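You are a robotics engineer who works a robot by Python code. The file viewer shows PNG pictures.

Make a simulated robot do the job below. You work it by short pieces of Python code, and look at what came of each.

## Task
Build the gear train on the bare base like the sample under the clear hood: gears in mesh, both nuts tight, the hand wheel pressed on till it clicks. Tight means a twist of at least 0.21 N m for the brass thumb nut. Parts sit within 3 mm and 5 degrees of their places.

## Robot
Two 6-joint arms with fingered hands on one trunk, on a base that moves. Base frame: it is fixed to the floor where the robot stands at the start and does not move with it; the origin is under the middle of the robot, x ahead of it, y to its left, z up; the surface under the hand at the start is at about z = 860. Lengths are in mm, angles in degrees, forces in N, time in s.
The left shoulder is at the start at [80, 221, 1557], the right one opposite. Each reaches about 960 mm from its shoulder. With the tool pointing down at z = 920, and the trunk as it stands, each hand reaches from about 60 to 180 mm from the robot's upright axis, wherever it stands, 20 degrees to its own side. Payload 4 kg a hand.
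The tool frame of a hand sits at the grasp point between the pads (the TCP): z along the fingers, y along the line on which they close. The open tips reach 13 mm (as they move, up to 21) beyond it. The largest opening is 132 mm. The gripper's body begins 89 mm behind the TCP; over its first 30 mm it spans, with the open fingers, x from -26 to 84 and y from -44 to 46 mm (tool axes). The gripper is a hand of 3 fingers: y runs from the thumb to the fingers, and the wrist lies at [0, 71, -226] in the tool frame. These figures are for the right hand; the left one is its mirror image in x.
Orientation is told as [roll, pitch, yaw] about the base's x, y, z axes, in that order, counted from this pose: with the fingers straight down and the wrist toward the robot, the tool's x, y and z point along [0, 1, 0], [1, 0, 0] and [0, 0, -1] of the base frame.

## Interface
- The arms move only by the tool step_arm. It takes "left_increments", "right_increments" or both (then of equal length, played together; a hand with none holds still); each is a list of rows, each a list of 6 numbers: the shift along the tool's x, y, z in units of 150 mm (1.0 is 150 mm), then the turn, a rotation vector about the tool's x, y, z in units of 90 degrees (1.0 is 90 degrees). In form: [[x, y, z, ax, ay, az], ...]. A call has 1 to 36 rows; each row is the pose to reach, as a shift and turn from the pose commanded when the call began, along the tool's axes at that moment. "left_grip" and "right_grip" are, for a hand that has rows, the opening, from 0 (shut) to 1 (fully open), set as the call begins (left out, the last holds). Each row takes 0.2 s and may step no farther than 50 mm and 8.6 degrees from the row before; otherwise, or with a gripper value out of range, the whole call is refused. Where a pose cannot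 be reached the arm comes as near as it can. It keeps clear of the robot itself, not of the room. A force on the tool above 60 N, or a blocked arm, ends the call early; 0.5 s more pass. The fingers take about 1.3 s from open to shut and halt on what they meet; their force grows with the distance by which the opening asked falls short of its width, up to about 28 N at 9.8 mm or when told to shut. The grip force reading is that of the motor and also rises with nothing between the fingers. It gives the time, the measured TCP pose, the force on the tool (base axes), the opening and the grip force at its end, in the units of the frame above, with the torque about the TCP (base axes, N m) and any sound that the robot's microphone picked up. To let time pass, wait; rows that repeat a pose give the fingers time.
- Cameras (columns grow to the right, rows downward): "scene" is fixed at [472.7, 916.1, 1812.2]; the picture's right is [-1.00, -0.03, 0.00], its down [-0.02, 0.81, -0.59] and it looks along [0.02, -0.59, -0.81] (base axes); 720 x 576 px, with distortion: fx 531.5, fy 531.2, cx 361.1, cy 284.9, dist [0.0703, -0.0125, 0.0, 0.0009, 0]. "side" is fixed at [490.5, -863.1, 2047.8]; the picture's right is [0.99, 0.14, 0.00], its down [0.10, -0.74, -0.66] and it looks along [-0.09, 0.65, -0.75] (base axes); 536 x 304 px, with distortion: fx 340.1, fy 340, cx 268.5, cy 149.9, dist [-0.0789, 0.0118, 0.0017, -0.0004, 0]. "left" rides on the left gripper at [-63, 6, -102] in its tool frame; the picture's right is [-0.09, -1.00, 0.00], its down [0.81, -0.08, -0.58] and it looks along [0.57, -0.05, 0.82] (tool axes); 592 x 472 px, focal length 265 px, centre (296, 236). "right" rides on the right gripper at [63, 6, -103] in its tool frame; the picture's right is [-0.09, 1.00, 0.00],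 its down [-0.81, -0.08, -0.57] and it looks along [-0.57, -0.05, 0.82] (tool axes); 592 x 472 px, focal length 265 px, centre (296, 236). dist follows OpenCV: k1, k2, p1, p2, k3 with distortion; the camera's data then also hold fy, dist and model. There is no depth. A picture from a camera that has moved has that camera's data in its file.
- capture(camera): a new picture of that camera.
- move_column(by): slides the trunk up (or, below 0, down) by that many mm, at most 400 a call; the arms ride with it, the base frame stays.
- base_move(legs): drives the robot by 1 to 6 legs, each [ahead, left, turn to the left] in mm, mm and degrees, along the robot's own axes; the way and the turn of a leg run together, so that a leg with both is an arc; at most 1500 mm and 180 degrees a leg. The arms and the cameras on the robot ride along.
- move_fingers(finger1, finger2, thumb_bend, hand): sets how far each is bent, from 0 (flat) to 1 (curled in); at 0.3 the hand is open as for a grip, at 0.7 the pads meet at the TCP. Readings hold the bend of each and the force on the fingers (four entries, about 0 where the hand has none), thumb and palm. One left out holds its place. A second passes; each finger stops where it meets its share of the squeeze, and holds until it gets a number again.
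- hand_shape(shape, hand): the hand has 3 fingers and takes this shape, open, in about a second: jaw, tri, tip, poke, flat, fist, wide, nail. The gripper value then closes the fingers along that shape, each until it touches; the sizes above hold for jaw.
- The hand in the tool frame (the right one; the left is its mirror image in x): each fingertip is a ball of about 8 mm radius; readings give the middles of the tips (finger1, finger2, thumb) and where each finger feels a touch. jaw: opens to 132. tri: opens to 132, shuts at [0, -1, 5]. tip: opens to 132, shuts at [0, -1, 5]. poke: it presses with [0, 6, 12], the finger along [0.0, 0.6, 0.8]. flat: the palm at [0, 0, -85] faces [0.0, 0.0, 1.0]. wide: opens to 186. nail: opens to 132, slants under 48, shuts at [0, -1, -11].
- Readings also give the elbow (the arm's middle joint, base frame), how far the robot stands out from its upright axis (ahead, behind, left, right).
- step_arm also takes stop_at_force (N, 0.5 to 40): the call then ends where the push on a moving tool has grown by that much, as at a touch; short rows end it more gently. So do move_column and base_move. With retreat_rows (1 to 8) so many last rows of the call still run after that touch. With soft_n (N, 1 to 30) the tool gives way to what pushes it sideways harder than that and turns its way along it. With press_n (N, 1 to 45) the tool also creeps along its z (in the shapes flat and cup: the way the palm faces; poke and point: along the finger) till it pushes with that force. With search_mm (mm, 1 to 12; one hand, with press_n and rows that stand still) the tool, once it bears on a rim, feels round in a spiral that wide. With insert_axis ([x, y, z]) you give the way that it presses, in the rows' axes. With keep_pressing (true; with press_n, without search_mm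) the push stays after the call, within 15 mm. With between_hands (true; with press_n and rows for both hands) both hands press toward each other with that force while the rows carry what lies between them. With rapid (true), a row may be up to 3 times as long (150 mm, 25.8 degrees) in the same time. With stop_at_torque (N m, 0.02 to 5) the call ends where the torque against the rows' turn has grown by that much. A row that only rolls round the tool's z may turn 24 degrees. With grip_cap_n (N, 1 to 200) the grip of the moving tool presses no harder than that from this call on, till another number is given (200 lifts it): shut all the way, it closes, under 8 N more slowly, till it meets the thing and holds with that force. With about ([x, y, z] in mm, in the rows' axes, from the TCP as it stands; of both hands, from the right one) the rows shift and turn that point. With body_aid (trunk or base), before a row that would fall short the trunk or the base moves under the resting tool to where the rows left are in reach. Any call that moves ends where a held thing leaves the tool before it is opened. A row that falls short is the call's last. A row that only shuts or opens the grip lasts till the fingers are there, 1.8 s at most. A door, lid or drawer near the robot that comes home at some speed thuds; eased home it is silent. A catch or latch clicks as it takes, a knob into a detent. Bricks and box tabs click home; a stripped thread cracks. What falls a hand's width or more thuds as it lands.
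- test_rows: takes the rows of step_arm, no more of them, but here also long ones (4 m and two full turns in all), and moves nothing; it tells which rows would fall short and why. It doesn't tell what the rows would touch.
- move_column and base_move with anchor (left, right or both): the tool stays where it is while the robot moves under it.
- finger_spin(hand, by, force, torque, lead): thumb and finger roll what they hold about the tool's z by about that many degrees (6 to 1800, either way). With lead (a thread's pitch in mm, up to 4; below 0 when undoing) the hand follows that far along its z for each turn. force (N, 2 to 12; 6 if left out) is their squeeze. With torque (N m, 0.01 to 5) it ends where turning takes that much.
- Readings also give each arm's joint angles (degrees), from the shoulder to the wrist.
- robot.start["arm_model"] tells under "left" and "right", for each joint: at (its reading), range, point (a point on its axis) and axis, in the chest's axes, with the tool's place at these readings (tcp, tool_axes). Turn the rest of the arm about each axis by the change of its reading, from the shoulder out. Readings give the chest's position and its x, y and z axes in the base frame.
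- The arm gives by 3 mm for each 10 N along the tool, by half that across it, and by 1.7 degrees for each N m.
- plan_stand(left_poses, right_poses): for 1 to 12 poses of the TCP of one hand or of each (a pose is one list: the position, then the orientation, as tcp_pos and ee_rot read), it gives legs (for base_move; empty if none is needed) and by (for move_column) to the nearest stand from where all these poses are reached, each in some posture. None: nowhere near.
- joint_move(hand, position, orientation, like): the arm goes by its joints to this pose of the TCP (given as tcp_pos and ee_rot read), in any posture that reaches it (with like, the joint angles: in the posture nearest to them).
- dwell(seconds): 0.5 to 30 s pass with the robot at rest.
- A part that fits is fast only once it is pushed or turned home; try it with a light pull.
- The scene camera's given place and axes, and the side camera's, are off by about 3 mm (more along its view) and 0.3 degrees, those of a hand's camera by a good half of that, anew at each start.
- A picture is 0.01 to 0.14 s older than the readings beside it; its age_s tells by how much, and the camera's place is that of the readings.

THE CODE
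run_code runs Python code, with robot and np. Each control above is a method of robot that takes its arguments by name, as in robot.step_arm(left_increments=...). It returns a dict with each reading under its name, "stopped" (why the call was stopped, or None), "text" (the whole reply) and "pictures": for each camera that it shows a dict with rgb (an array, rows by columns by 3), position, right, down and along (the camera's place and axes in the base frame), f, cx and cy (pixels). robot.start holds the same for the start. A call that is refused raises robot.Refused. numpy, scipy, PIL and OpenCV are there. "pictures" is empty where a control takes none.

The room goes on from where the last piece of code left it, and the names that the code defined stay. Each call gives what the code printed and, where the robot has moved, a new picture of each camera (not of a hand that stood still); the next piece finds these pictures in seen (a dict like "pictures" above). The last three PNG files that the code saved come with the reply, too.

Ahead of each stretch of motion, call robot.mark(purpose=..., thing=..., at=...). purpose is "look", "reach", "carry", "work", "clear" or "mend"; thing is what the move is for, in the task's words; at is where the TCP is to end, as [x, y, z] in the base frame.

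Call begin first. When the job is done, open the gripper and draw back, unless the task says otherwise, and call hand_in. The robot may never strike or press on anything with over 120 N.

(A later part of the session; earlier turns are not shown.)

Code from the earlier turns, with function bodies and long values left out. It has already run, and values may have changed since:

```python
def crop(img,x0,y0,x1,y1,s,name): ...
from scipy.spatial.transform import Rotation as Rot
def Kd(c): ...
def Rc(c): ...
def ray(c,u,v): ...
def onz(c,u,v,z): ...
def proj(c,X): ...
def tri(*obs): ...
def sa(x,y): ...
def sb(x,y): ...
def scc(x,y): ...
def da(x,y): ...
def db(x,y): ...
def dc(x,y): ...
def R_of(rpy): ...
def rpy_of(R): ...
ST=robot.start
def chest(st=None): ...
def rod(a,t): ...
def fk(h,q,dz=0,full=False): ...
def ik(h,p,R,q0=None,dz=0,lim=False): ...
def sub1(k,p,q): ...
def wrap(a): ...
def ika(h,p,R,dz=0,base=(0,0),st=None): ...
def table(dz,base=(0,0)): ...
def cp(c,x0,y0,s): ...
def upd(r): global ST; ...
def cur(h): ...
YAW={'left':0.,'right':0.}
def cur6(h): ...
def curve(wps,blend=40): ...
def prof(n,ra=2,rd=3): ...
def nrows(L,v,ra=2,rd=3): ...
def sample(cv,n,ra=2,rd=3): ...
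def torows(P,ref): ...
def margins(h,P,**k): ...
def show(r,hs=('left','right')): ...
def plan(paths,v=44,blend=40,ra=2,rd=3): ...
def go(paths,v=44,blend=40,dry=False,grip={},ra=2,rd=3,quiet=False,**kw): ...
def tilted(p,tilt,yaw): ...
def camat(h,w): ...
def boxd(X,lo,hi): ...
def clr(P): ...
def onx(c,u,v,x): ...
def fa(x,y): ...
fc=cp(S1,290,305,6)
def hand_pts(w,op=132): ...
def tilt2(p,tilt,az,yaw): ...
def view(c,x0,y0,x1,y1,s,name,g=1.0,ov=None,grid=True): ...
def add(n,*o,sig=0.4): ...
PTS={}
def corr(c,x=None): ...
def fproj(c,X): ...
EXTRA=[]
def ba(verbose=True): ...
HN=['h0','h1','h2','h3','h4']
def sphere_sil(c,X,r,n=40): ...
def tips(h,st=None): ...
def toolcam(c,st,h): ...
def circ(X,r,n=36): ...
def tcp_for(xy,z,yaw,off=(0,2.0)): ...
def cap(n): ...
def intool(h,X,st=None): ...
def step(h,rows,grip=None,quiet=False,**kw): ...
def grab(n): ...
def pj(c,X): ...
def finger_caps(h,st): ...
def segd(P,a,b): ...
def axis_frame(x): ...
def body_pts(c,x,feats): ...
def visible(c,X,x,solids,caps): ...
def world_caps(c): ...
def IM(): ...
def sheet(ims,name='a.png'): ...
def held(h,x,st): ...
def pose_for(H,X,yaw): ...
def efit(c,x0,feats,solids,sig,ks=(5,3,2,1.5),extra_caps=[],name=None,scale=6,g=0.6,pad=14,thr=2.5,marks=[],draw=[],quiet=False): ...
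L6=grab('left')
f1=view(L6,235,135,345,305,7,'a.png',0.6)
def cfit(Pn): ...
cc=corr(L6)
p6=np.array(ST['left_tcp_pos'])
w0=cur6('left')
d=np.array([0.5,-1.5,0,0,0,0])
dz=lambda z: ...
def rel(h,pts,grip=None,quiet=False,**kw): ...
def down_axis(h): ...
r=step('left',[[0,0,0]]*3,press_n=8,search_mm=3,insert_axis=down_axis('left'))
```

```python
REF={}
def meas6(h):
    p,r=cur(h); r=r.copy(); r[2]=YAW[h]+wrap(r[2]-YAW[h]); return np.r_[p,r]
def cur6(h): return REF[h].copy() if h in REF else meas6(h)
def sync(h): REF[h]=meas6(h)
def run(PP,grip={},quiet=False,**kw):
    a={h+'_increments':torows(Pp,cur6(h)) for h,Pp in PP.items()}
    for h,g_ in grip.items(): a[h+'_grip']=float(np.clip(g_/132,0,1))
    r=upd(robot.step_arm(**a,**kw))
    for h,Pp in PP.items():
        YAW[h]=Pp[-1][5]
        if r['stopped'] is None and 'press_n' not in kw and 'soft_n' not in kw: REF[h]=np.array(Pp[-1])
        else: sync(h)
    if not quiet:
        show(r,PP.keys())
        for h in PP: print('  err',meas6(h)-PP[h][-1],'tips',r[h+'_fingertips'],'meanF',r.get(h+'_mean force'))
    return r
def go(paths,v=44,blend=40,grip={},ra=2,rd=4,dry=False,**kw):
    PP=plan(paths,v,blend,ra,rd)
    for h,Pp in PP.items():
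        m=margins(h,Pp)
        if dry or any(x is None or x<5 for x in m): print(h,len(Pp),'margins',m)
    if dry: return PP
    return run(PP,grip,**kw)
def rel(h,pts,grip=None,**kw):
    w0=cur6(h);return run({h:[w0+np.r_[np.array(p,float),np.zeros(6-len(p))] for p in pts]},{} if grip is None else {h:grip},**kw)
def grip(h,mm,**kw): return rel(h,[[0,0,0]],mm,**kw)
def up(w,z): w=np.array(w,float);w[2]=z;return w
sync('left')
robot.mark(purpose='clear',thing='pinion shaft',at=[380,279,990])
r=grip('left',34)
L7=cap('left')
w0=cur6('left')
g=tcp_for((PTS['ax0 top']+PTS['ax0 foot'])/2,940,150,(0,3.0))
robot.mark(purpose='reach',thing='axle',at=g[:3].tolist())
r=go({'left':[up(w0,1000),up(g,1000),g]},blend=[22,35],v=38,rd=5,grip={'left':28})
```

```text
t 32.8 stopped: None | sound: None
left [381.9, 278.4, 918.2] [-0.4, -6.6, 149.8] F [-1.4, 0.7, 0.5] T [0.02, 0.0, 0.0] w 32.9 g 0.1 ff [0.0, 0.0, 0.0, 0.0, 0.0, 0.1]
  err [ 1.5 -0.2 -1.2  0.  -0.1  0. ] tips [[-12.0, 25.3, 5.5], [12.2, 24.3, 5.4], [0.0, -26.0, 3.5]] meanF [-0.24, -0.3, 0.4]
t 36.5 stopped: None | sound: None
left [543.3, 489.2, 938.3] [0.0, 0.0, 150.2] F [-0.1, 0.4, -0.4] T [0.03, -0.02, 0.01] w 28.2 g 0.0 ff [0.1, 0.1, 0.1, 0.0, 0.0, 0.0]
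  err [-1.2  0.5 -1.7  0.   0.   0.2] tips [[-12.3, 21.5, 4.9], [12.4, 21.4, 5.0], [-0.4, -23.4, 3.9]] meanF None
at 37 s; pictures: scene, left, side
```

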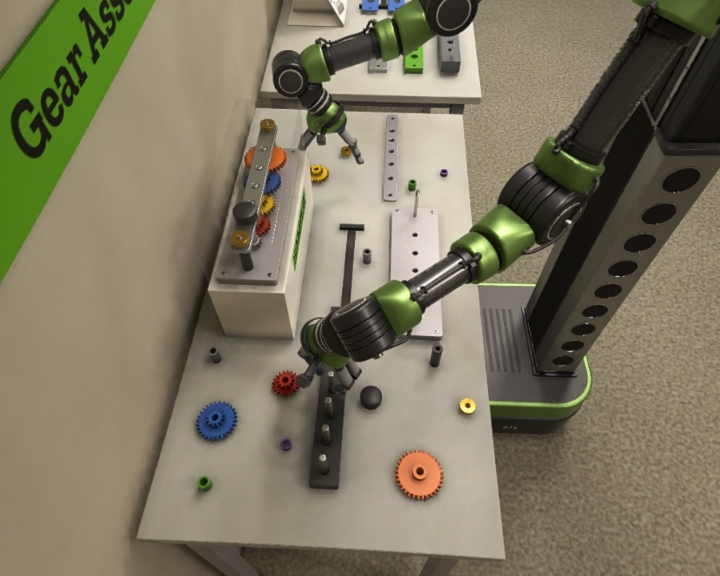

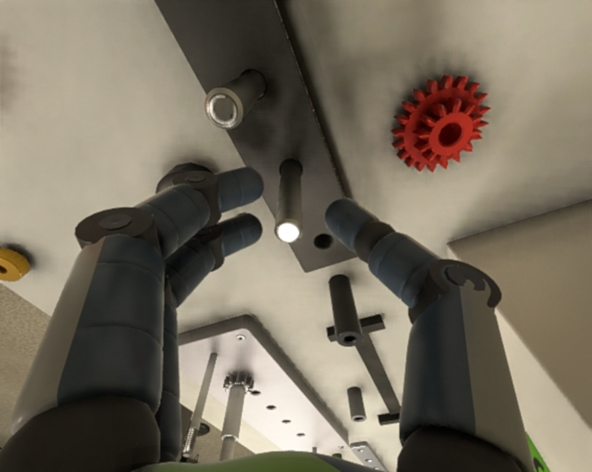

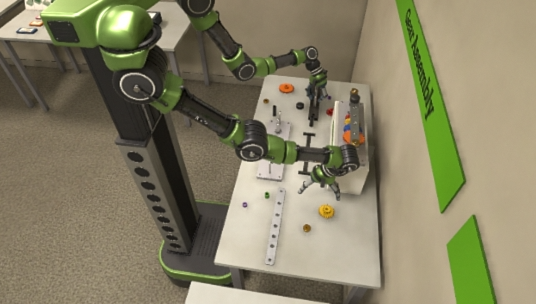

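```python
L8=grab('left')
ims=IM()
f1=view(L8,250,140,345,260,7,'a.png',0.55)
f2=view(L8,190,55,280,140,6,'b.png',0.6)
f3=view(L8,385,65,500,180,5,'c.png',0.8)
```

```text
at 37 s; pictures: a.png, b.png, c.png
```

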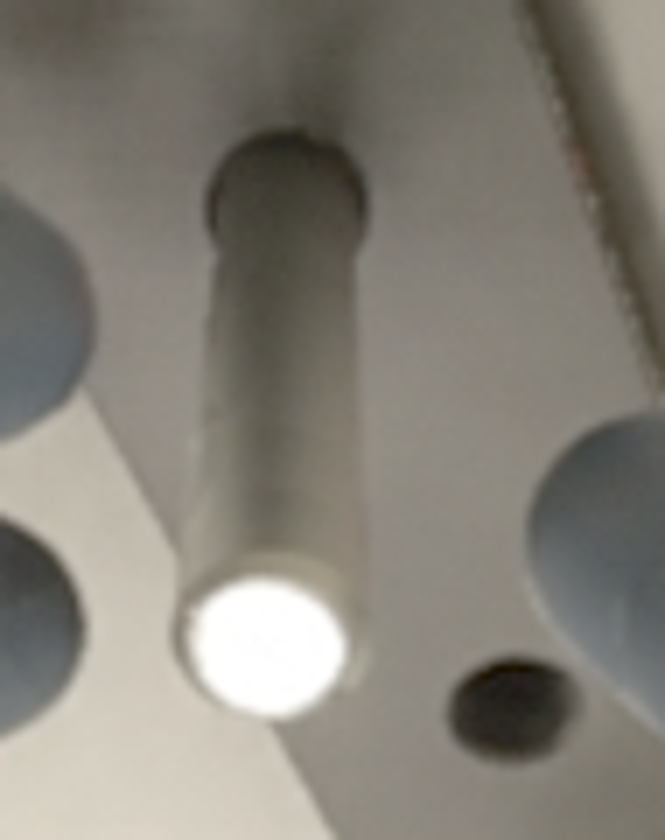

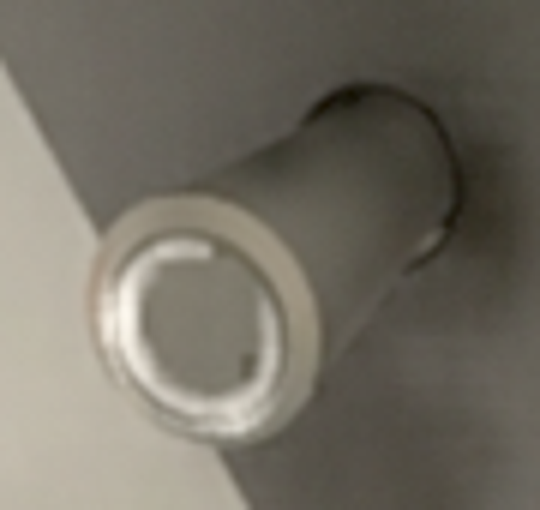

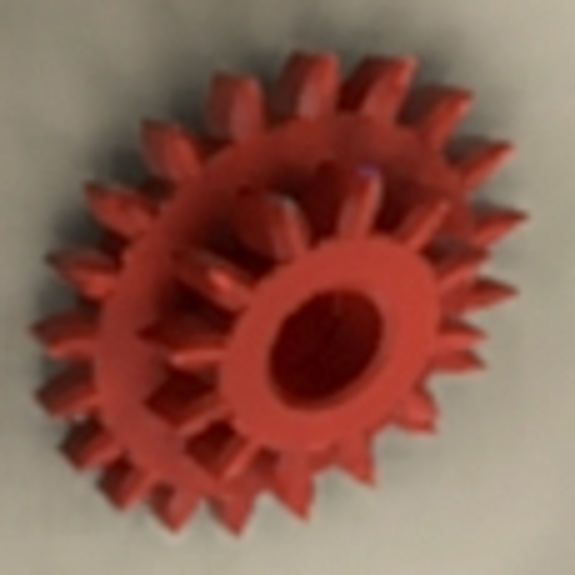

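```python
print(intool('left',[onz(corr(L8),*f1(268,648)[1:],PTS['ax0 top'][2]),onz(corr(L8),*f1(288,206)[1:],PTS['ax0 foot'][2])]))
add('ax0 top',f1(268,648));add('ax0 foot',f1(288,206));add('ax1 top',f2(196,329),fc(230,568),sig=0.6);add('ax1 foot',f2(381,181),sig=0.6);add('red',f3(327,350),scc(463,319),sig=0.5)
EXTRA.append(lambda Q,c:np.r_[Q['red'][2]-Q['orange'][2],Q['red'][2]-Q['yellow'][2],Q['red'][2]-Q['greenR'][2],Q['red'][2]-Q['purpleR'][2]-12,Q['grey'][2]-Q['red'][2]-12,Q['pillar top'][2]-Q['red'][2]-36,Q['ax1 top'][2]-Q['ax0 top'][2],Q['ax1 foot'][2]-Q['ax0 foot'][2]]/0.4)
ba(False)
for n in HN+['ax0 top','ax0 foot','ax1 top','ax1 foot','ax2 top','ax2 foot','red','orange','pillar top']: print(n,PTS[n])
print(intool('left',[PTS['ax0 top'],PTS['ax0 foot']]))
print(intool('left',[onz(corr(L8),*f1(268,648)[1:],PTS['ax0 top'][2]),onz(corr(L8),*f1(288,206)[1:],PTS['ax0 foot'][2])]))
```

```text
[[-0.6  0.7 -9. ]
 [-1.6  0.6 58.5]]
scene [-0.21, 1.96, -6.31, 0.43, 0.03, -0.06] [2.16, 2.24, 2.11, 0.11, 0.11, 0.11]
side [0.06, -0.47, 1.4, -0.06, 0.01, 0.09] [2.69, 2.71, 3.7, 0.11, 0.1, 0.16]
left [0.74, -0.61, 3.35, 0.1, -0.2, 0.14] [0.53, 0.95, 1.39, 0.08, 0.11, 0.1]
right [-1.32, 0.85, -0.36, 0.05, 0.05, 0.05] [1.18, 1.28, 1.74, 0.15, 0.16, 0.15]
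cost 31.44920685014673 320
h0 [378.  281.6 876.6]
h1 [376.8 241.6 876.6]
h2 [375.9 196.6 876.6]
h3 [374.8 146.6 876.5]
h4 [373.6  91.6 876.6]
ax0 top [542.1 490.5 947.4]
ax0 foot [542.4 490.7 878.8]
ax1 top [543.4 540.4 947.4]
ax1 foot [543.9 540.3 878.8]
ax2 top [543.8 589.5 947.3]
ax2 foot [545.5 590.5 878.8]
red [633.3 473.3 882.2]
orange [382.1 636.2 882.2]
pillar top [343.4 415.9 918.5]
[[-0.5  1.7 -9.1]
 [-0.8  1.5 59.5]]
[[-0.9  0.9 -9.1]
 [-1.4  0.8 59.5]]
at 37 s; pictures: none, as the robot has not moved
```

```python
def tool2base(h,d): return R_of(cur6(h)[3:])@np.array(d,float)
d=tool2base('left',[-1.0,-1.6,0])
r=rel('left',[d]*7,grip=1.0,grip_cap_n=6)
print(r['left_touch'] if 'left_touch' in r else None,r['left_bend'])
L9=cap('left');f1=view(L9,250,140,345,260,7,'a.png',0.55)
```

```text
t 38.2 stopped: None | sound: None
left [545.3, 489.5, 937.7] [0.0, 0.0, 150.2] F [-0.1, 0.0, 1.0] T [-0.01, 0.0, -0.06] w 0.6 g 6.4 ff [3.2, 4.0, 0.0, 0.1, 4.8, 0.0]
  err [-1.1  0.7 -2.3  0.   0.   0.2] tips [[-11.6, 6.2, 4.4], [12.6, 9.5, 4.9], [0.4, -7.6, 4.3]] meanF [-0.06, -0.04, -0.06]
[[-5.5, 4.8, 5.1], [5.7, 6.0, 5.0], [-0.4, -0.8, 4.4]] [0.71, 0.7, 0.71]
at 38 s; pictures: scene, left, side, a.png
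```

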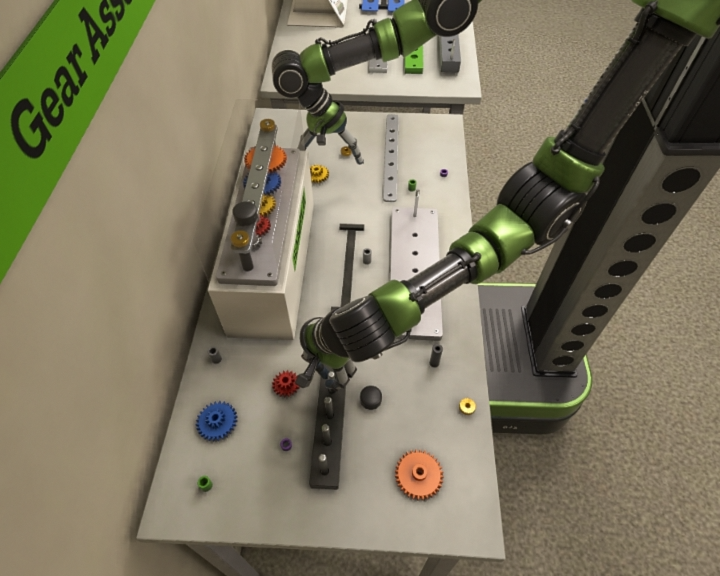

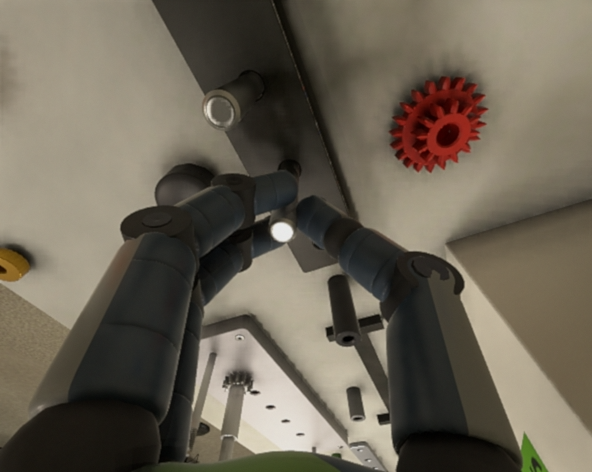

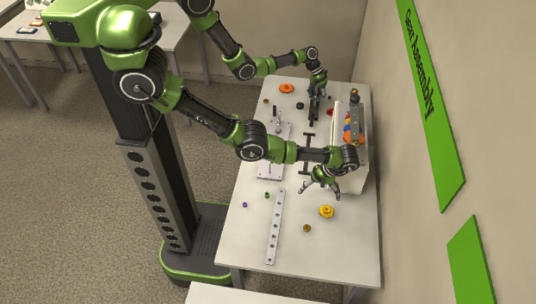

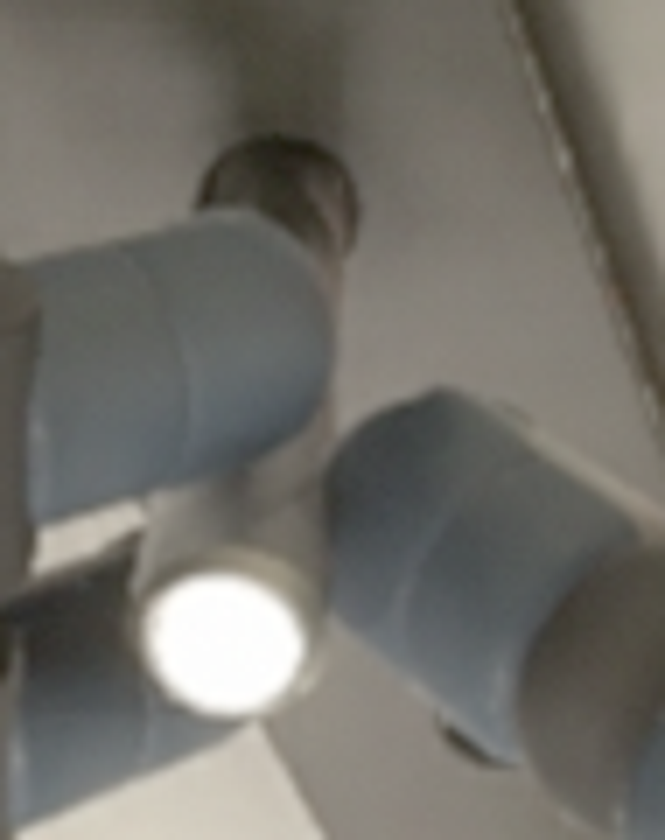

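```python
GZ=meas6('left')[2]
robot.mark(purpose='carry',thing='axle',at=[379,240,962])
r=rel('left',[[0,0,3],[0,0,9],[0,0,17],[0,0,27],[0,0,34]])
L10=cap('left');f1=view(L10,250,140,345,260,7,'a.png',0.55)
```

```text
t 39.7 stopped: None | sound: None
left [545.7, 489.1, 972.4] [0.0, 0.1, 150.2] F [-0.3, -0.2, -0.8] T [0.01, -0.03, 0.01] w 0.0 g 6.1 ff [3.4, 5.1, 0.0, 0.1, 4.5, 0.0]
  err [-0.7  0.3 -1.6  0.   0.1  0.2] tips [[-11.9, 4.8, 4.1], [12.0, 9.2, 6.7], [0.3, -6.9, 3.0]] meanF None
at 40 s; pictures: scene, left, side, a.png
```

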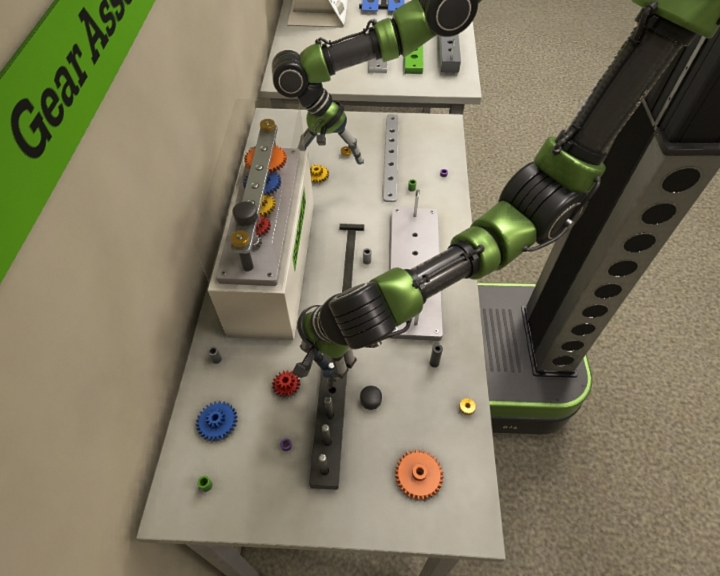

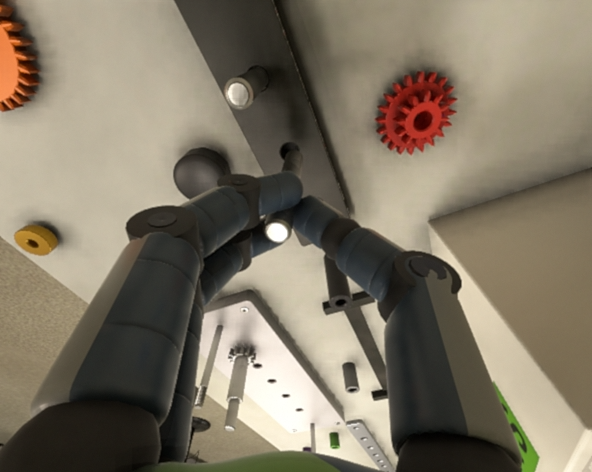

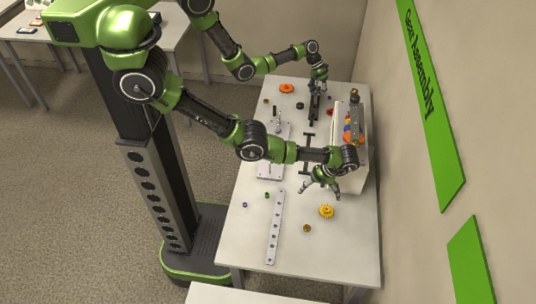

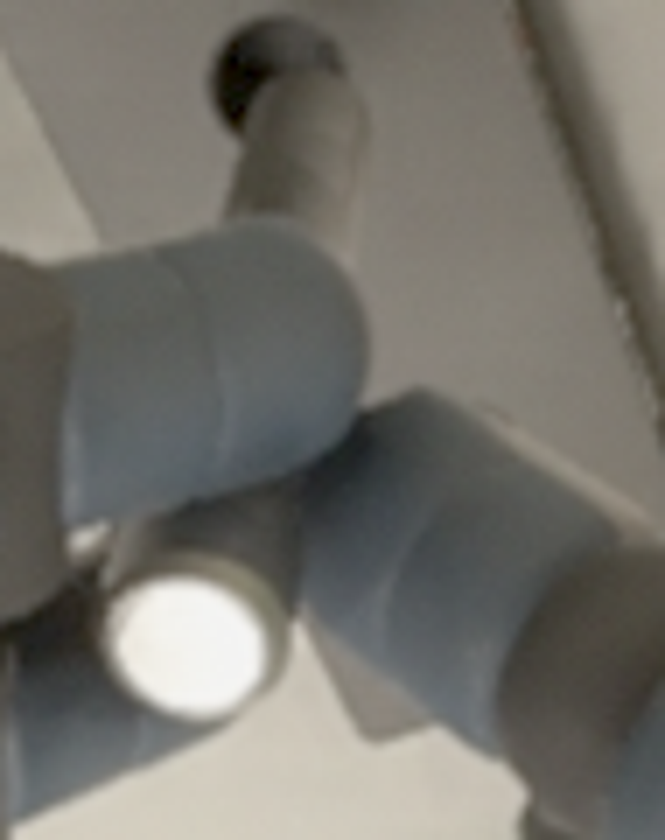

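```python
def onzt(c,h,u,v,zt):
    tc=toolcam(c,c['st'],h);return onz(tc,u,v,zt)
top=onzt(L10,'left',*f1(187,647)[1:],-9.4);bot=onzt(L10,'left',*f1(307,122)[1:],71.6);u=(top-bot)/np.linalg.norm(top-bot)
print(top,bot,np.degrees(u[:2]))
H=(bot-u,u)
g=pose_for(H,PTS['h1']+[0,0,8],150);print(g)
w0=cur6('left')
robot.mark(purpose='carry',thing='axle',at=g[:3].tolist())
r=go({'left':[w0+[-10,-10,32,0,0,0],up(g+[65,25,0,0,0,0],1005),up(g,985),g]},blend=[30,60,25],v=36,rd=5)
L11=cap('left');f1=view(L11,250,130,345,260,7,'a.png',0.7)
```

```text
[ 0.6  6.  -9.4] [-4.  -0.2 71.6] [3.2 4.3]
[381.4 239.  957.1   3.3  -4.3 149.9]
t 42.8 stopped: None | sound: None
left [382.4, 239.2, 957.7] [3.4, -4.1, 150.1] F [-0.4, -0.8, -0.6] T [0.02, -0.02, 0.01] w 0.0 g 6.6 ff [3.5, 5.1, 0.0, 0.0, 4.3, 0.0]
  err [1.  0.2 0.6 0.1 0.2 0.2] tips [[-11.9, 4.8, 4.1], [12.0, 9.2, 6.7], [0.3, -6.9, 3.0]] meanF None
at 43 s; pictures: scene, left, side, a.png
```

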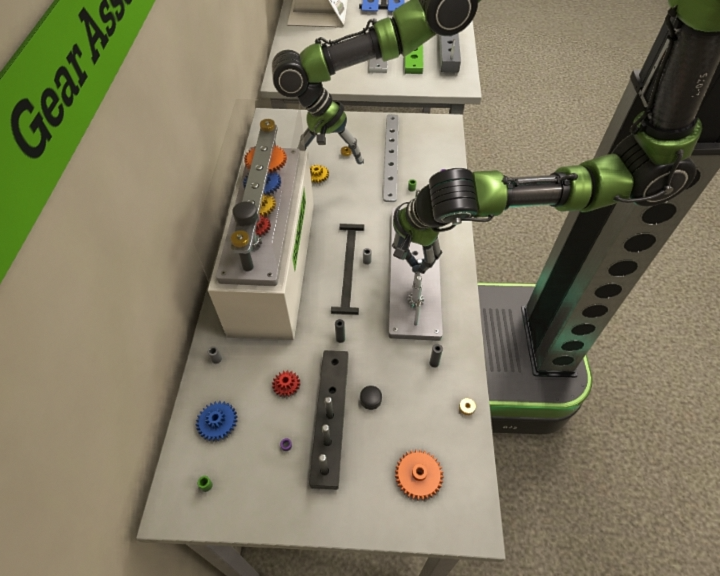

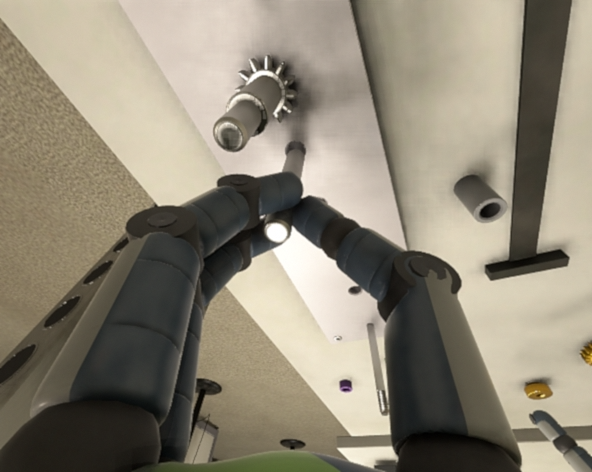

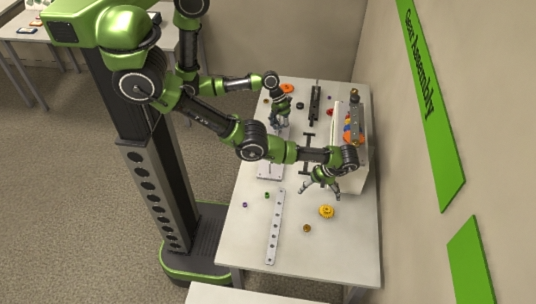

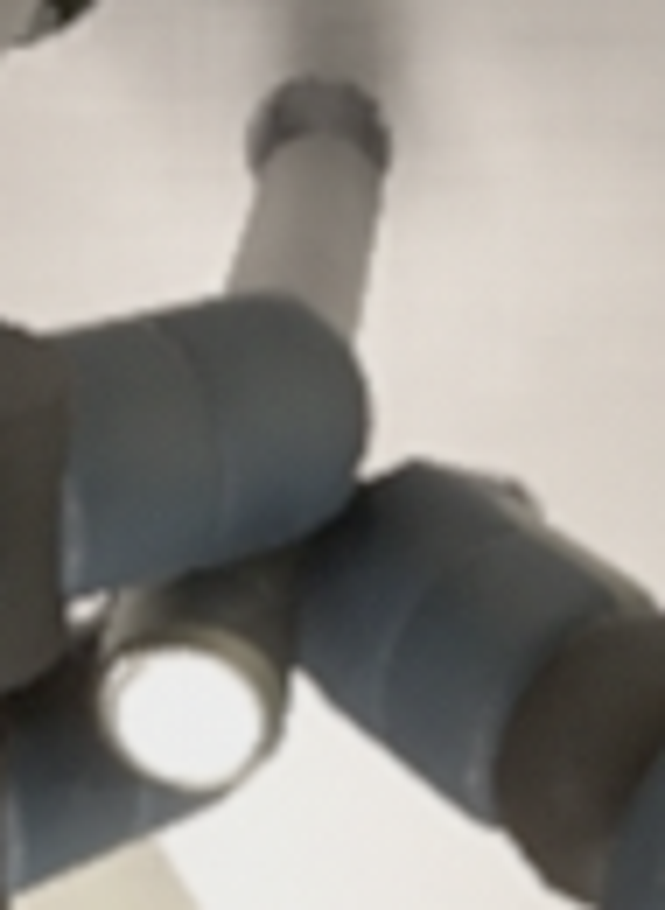

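```python
ZB=876.6
def toB(c,h,X):
    st=c['st'];return np.array(st[h+'_tcp_pos'])+R_of(st[h+'_ee_rot'])@X
hole=onz(corr(L11),*f1(319,146)[1:],ZB)
bot=toB(L11,'left',onzt(L11,'left',*f1(317,191)[1:],71.6));top=toB(L11,'left',onzt(L11,'left',*f1(186,717)[1:],-9.4))
print(hole,bot,top,np.linalg.norm(onz(corr(L11),*f1(390,150)[1:],ZB)-hole))
AXF=[('c',82,4.6),('s',3,78,6),('c',1.3,6)];AXS=[(0.5,81,6)]
ims=IM();x=efit(L11,np.r_[bot-[0,0,1],0,0],AXF,AXS,[2,2,.05,3,3],ks=(3,2,1.5),name=ims,g=0.8)
xh=efit(L11,np.r_[hole,0,0],[('c',0,7.2,60)],[],[2,2,.01,.01,.01],ks=(2,1.5),extra_caps=[(bot+[0,0,5],top,6.5)],name=ims,g=0.8,scale=10)
sheet(ims)
```

```text
[377.4 241.6 876.6] [377.6 240.7 886.2] [376.5 241.7 967.6] 6.875085650708123
  fit [377.47, 240.12, 885.2, -0.75, 0.4] n 91 med res px 0.33
  fit [377.17, 241.12, 876.6, -0.0, -0.0] n 39 med res px 0.23
at 43 s; pictures: a.png
```

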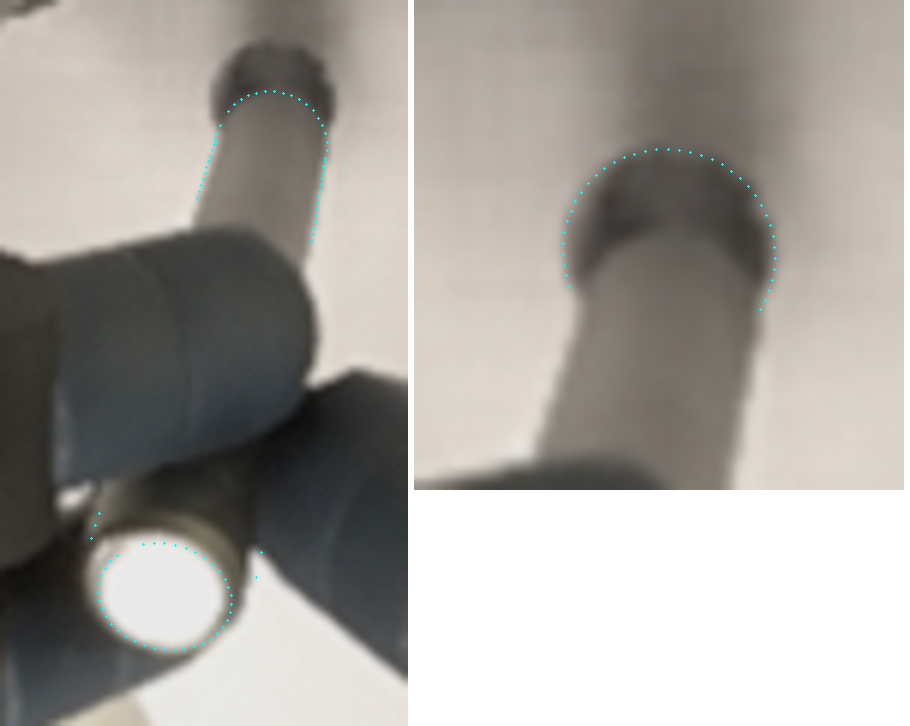

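```python
robot.mark(purpose='carry',thing='axle',at=[381,240,935])
r=rel('left',[[-.2,1.0,-z] for z in (2,4.5,7,9.5,12,15,18,21,23,25)],stop_at_force=3)
L12=cap('left');f1=view(L12,250,130,345,260,7,'a.png',0.7)
```

```text
t 45.3 stopped: stopped in row 10 (left hand): the force on the tool changed by as much as was asked; the commanded pose now lies on the row's line, as far along as the tool got | sound: None
left [381.8, 240.5, 936.6] [3.4, -4.0, 150.1] F [0.3, 0.4, -0.1] T [0.0, 0.04, -0.02] w 0.0 g 6.0 ff [4.3, 5.6, 0.1, 0.0, 4.3, 0.1]
  err [0.6 0.5 4.5 0.1 0.3 0.2] tips [[-11.9, 4.8, 4.1], [12.0, 9.2, 6.7], [0.3, -6.9, 3.0]] meanF None
at 45 s; pictures: scene, left, side, a.png
```

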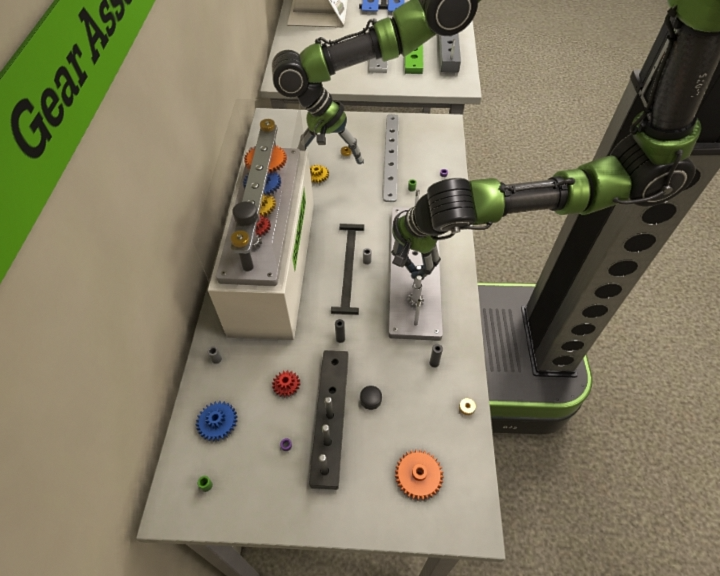

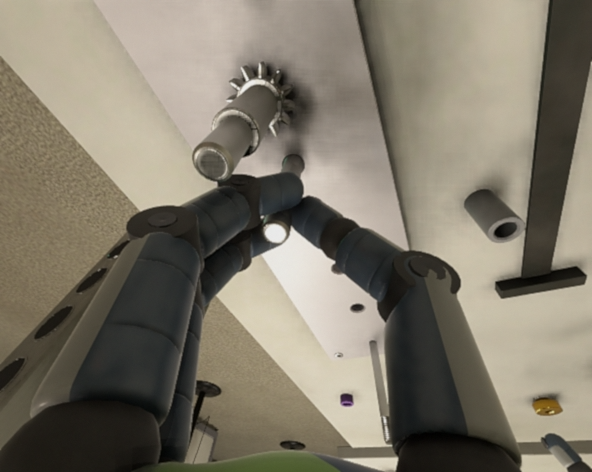

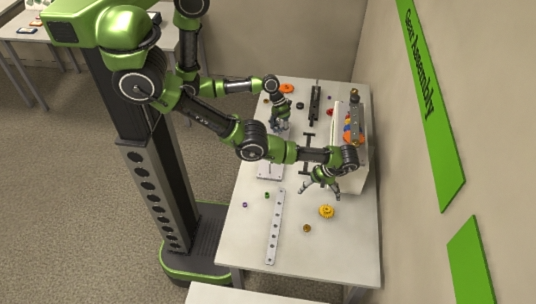

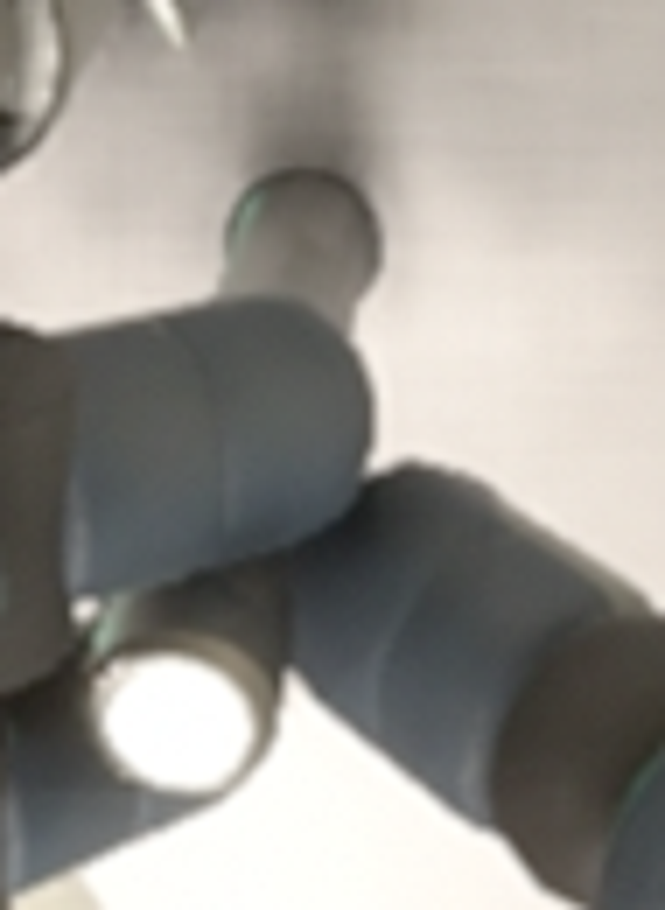

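```python
_run=run
def run(PP,grip={},**kw):
    r=_run(PP,grip,**kw)
    for h in PP:
        e=meas6(h)-REF[h]
        if np.abs(e[:3]).max()<6: REF[h]=REF[h]+0.4*e
    return r
ZAX=947.4
def axle_pre(xy):
    c=cap('left');ims=IM()
    x=efit(c,[xy[0],xy[1],ZAX-82,0,0],[('c',82,4.6),('s',18,78,6),('c',13.5,7.0)],[(0.5,81,6)],[2,2,.05,.7,.7],ks=(5,3,2,1.5),name=ims)
    o,a,b,u=axis_frame(x);t=intool('left',o+u*68);print('axle in tool',t);sheet(ims);return t
def to_axle(xy,yaw):
    w0=cur6('left');g=tcp_for(xy,938.5,yaw,(0,3.0))
    robot.mark(purpose='reach',thing='axle',at=g[:3].tolist())
    return go({'left':[up(w0,992),up(g,992),g]},blend=[18,30],v=38,rd=5,grip={'left':28})
robot.mark(purpose='clear',thing='axle',at=[382,240,990])
r=grip('left',28)
r=to_axle((543.6,540.3),150)
t=axle_pre((543.6,540.3))
```

```text
t 47.1 stopped: None | sound: None
left [382.4, 238.8, 936.7] [3.4, -3.9, 150.1] F [-0.3, 0.0, 0.4] T [0.01, 0.0, -0.03] w 29.1 g 0.0 ff [0.0, 0.0, 0.0, 0.0, 0.0, 0.0]
  err [ 0.6 -1.7  0.1  0.   0.1  0. ] tips [[-12.5, 21.7, 4.9], [12.1, 22.3, 5.6], [0.0, -22.4, 3.7]] meanF [0.37, -0.06, -0.02]
t 51.3 stopped: None | sound: None
left [546.9, 537.3, 939.0] [0.0, -0.5, 150.0] F [-0.6, 0.7, -0.2] T [0.02, 0.0, 0.02] w 29.1 g 0.1 ff [0.0, 0.1, 0.1, 0.0, 0.0, 0.0]
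  err [ 0.7 -1.5  0.5  0.  -0.5  0. ] tips [[-12.5, 21.7, 4.9], [12.1, 22.3, 5.6], [0.0, -22.4, 3.7]] meanF None
  fit [544.42, 540.52, 865.4, -0.56, -0.42] n 130 med res px 0.25
axle in tool [-0.8  4.   5.6]
at 51 s; pictures: scene, left, side, a.png
```

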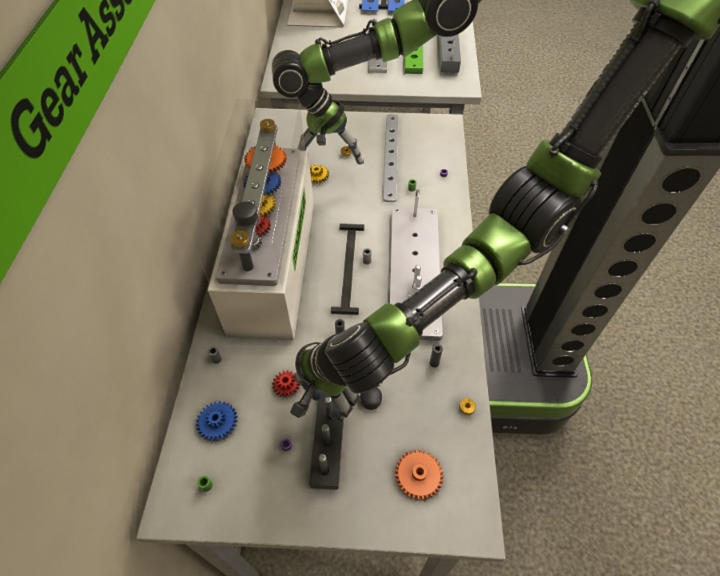

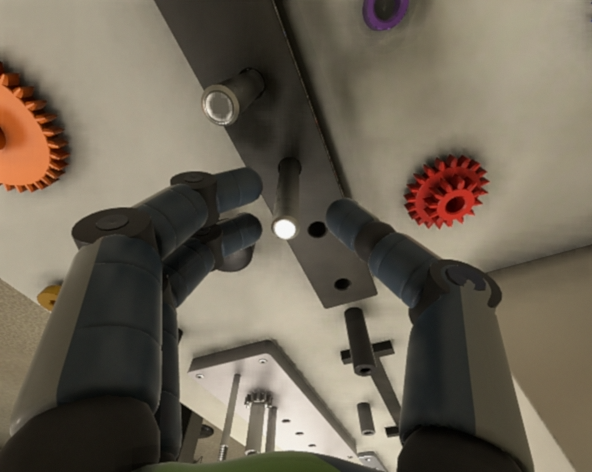

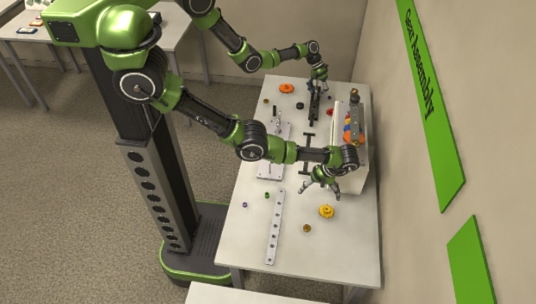

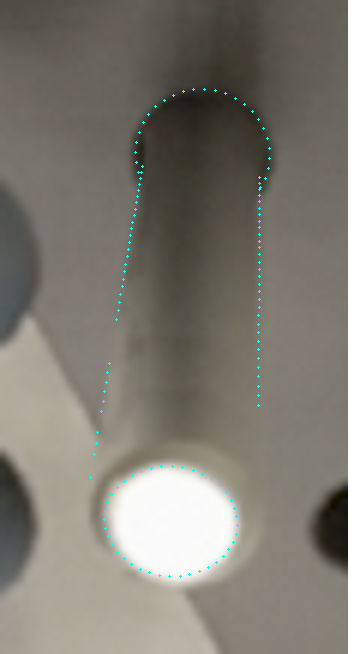

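```python
def axle_take(t,hn,yaw):
    global ZT
    d=tool2base('left',[t[0],np.clip(t[1]-3.8,-2,2),0])
    r=rel('left',[d]*7,grip=1.0,grip_cap_n=6)
    ZT=-(ZAX-cur6('left')[2]);print('ZT',ZT)
    ff=r['left_finger forces']
    if ff[4]<2.5 or min(ff[:2])<1.5: print('weak grip');return
    top=np.array([0.4,6,ZT]);bot=np.array([-1.5,0.5,ZT+82]);u=(top-bot)/np.linalg.norm(top-bot)
    g=pose_for((bot,u),PTS[hn]+[0,0,11],yaw);w0=cur6('left')
    robot.mark(purpose='carry',thing='axle',at=g[:3].tolist())
    r=go({'left':[up(w0,w0[2]+66),up(g+[70,30,0,0,0,0],1005),up(g,985),g]},blend=[34,60,22],v=36,ra=4,rd=5)
def axle_meas(hn,Hx=None):
    c=cap('left');ims=IM()
    top=toB(c,'left',np.array([0.4,6,ZT]));bot=toB(c,'left',np.array([-1.5,0.5,ZT+82]) if Hx is None else Hx)
    u=(top-bot)/82
    x=efit(c,np.r_[bot,np.degrees(u[:2])],AXF,AXS,[4,4,.05,4,4],ks=(7,5,3,2,1.5),name=ims,g=0.8,pad=22)
    o,a,b,u=axis_frame(x)
    xh=efit(c,np.r_[PTS[hn][:2],ZB,0,0],[('c',0,7.0,60)],[],[1.5,1.5,.01,.01,.01],ks=(3,2,1.5),extra_caps=[(o+5*u,o+80*u,6.5)],name=ims,g=0.8,scale=10)
    sheet(ims);print('hole',xh[:2],'map',PTS[hn][:2]);return c,x,xh
axle_take(t,'h2',146)
c,x,xh=axle_meas('h2')
```

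```text
t 53.6 stopped: None | sound: None
left [547.0, 539.1, 940.0] [0.0, -0.5, 150.0] F [0.5, 0.3, -0.4] T [0.03, -0.03, 0.02] w 0.0 g 4.4 ff [4.1, 1.7, 0.0, 0.0, 3.2, 0.0]
  err [ 0.3  0.1  1.3  0.  -0.3  0. ] tips [[-12.3, 12.1, 5.1], [11.7, 5.2, 5.5], [-0.1, -6.7, 3.8]] meanF [-0.34, -0.1, 0.02]
ZT -8.179508899247708
t 58.4 stopped: None | sound: None
left [380.1, 193.8, 960.6] [1.3, -3.7, 145.9] F [-0.2, 0.0, -0.5] T [0.0, -0.01, 0.0] w 0.3 g 6.1 ff [4.7, 3.1, 0.0, 0.0, 4.1, 0.0]
  err [-0.5  0.  -0.6 -0.   0.1 -0.1] tips [[-12.8, 11.4, 4.8], [12.1, 4.8, 4.3], [-0.1, -6.7, 3.8]] meanF None
  fit [373.94, 197.43, 886.95, 0.96, 0.9] n 113 med res px 0.25
  fit [376.76, 196.36, 876.6, 0.0, 0.0] n 40 med res px 0.11
hole [376.8 196.4] map [375.9 196.6]
at 58 s; pictures: scene, left, side, a.png
```

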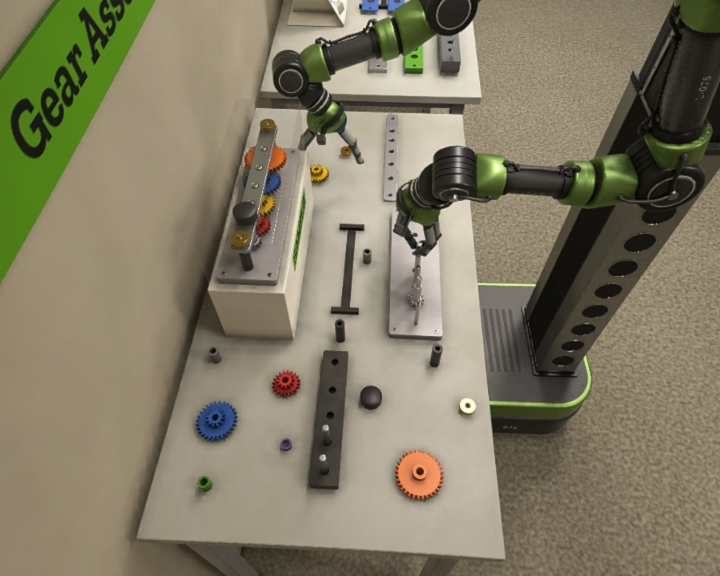

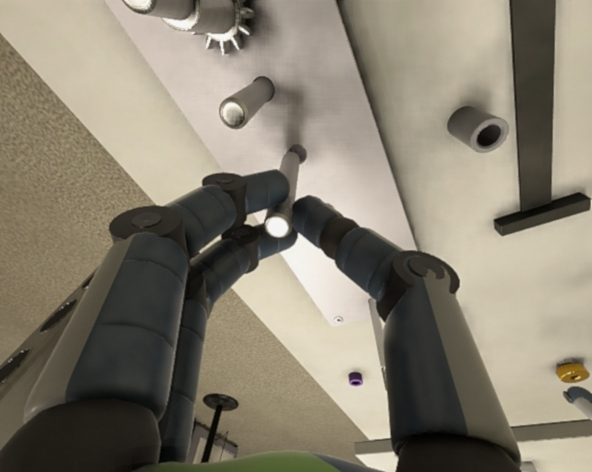

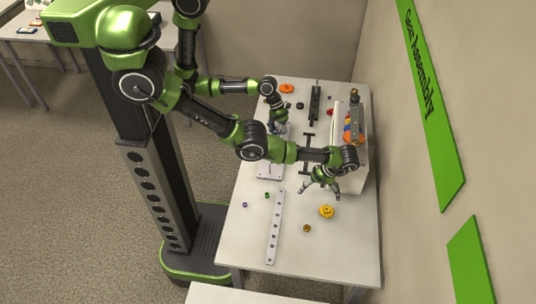

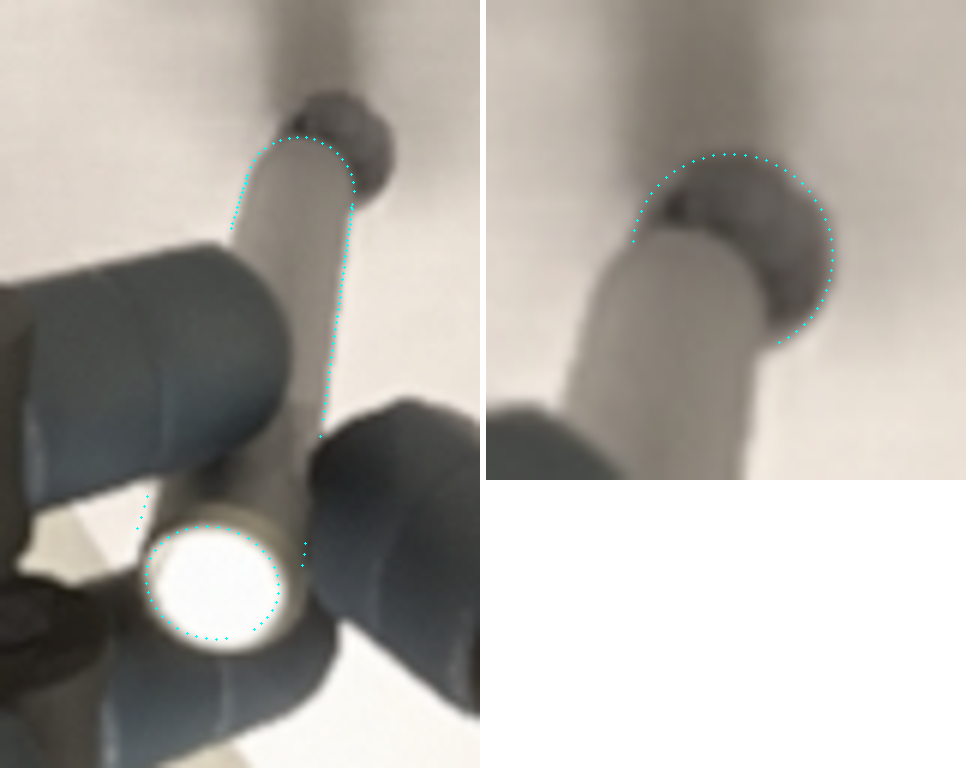

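```python
def insert(h,x,tgt,depth,force=3,gap0=None,tiltgain=1.0,stepmm=3.0,over=2.5,ztop=None,**kw):
    # x: fitted pose of the part (origin at its lower end); tgt: the point where that end enters; depth: how far it then sinks
    o,a,b,u=axis_frame(x);w0=cur6(h);m=meas6(h)
    k=np.cross(u,[0,0,1.]);dR=Rot.from_rotvec(k*tiltgain).as_matrix()
    R1=dR@R_of(w0[3:]);r1=rpy_of(R1);r1[2]=w0[5]+wrap(r1[2]-w0[5])
    p1=np.array([tgt[0],tgt[1],o[2]])+dR@(m[:3]-o)+(w0[:3]-m[:3]);w1=np.r_[p1,r1]
    gap=o[2]-tgt[2];rows=[]
    n0=max(2,int(np.ceil(np.linalg.norm((w1-w0)[:2])/3)))
    z0=max(0,gap-5)
    for i in range(1,n0+1): rows.append(w0+(w1-w0)*min(1,i/(n0-0.3))+dz(-z0*i/n0))
    z=z0
    while z<gap+depth+over-0.01:
        z=min(z+(2.0 if z<gap+1 or z>gap+depth-4 else stepmm),gap+depth+over);rows.append(w1+dz(-z))
    print('shift',(w1-w0),'gap %.1f'%gap,'expect z %.1f'%(m[2]+(w1-w0)[2]-gap-depth))
    return run({h:rows},stop_at_force=force,**kw)
x[3:]=[0.6,0.2]
r=insert('left',x,np.r_[xh[:2],ZB],13)
L13=cap('left');f1=view(L13,250,130,345,260,5,'a.png',0.7)
```

```text
shift [ 2.  -1.3  0.  -0.5  0.4  0. ] gap 10.4 expect z 937.3
t 61.1 stopped: stopped in row 11 (left hand): the force on the tool changed by as much as was asked; the commanded pose now lies on the row's line, as far along as the tool got | sound: None
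left [382.2, 193.3, 938.6] [0.9, -3.4, 145.8] F [0.0, -0.7, -0.1] T [0.0, 0.01, -0.02] w 0.6 g 6.1 ff [5.1, 3.6, 0.1, 0.0, 4.3, 0.0]
  err [-0.2  0.8  3.4  0.1 -0.  -0.2] tips [[-11.9, 10.3, 4.2], [12.4, 3.4, 3.6], [0.2, -5.1, 3.1]] meanF None
at 61 s; pictures: scene, left, side, a.png
```

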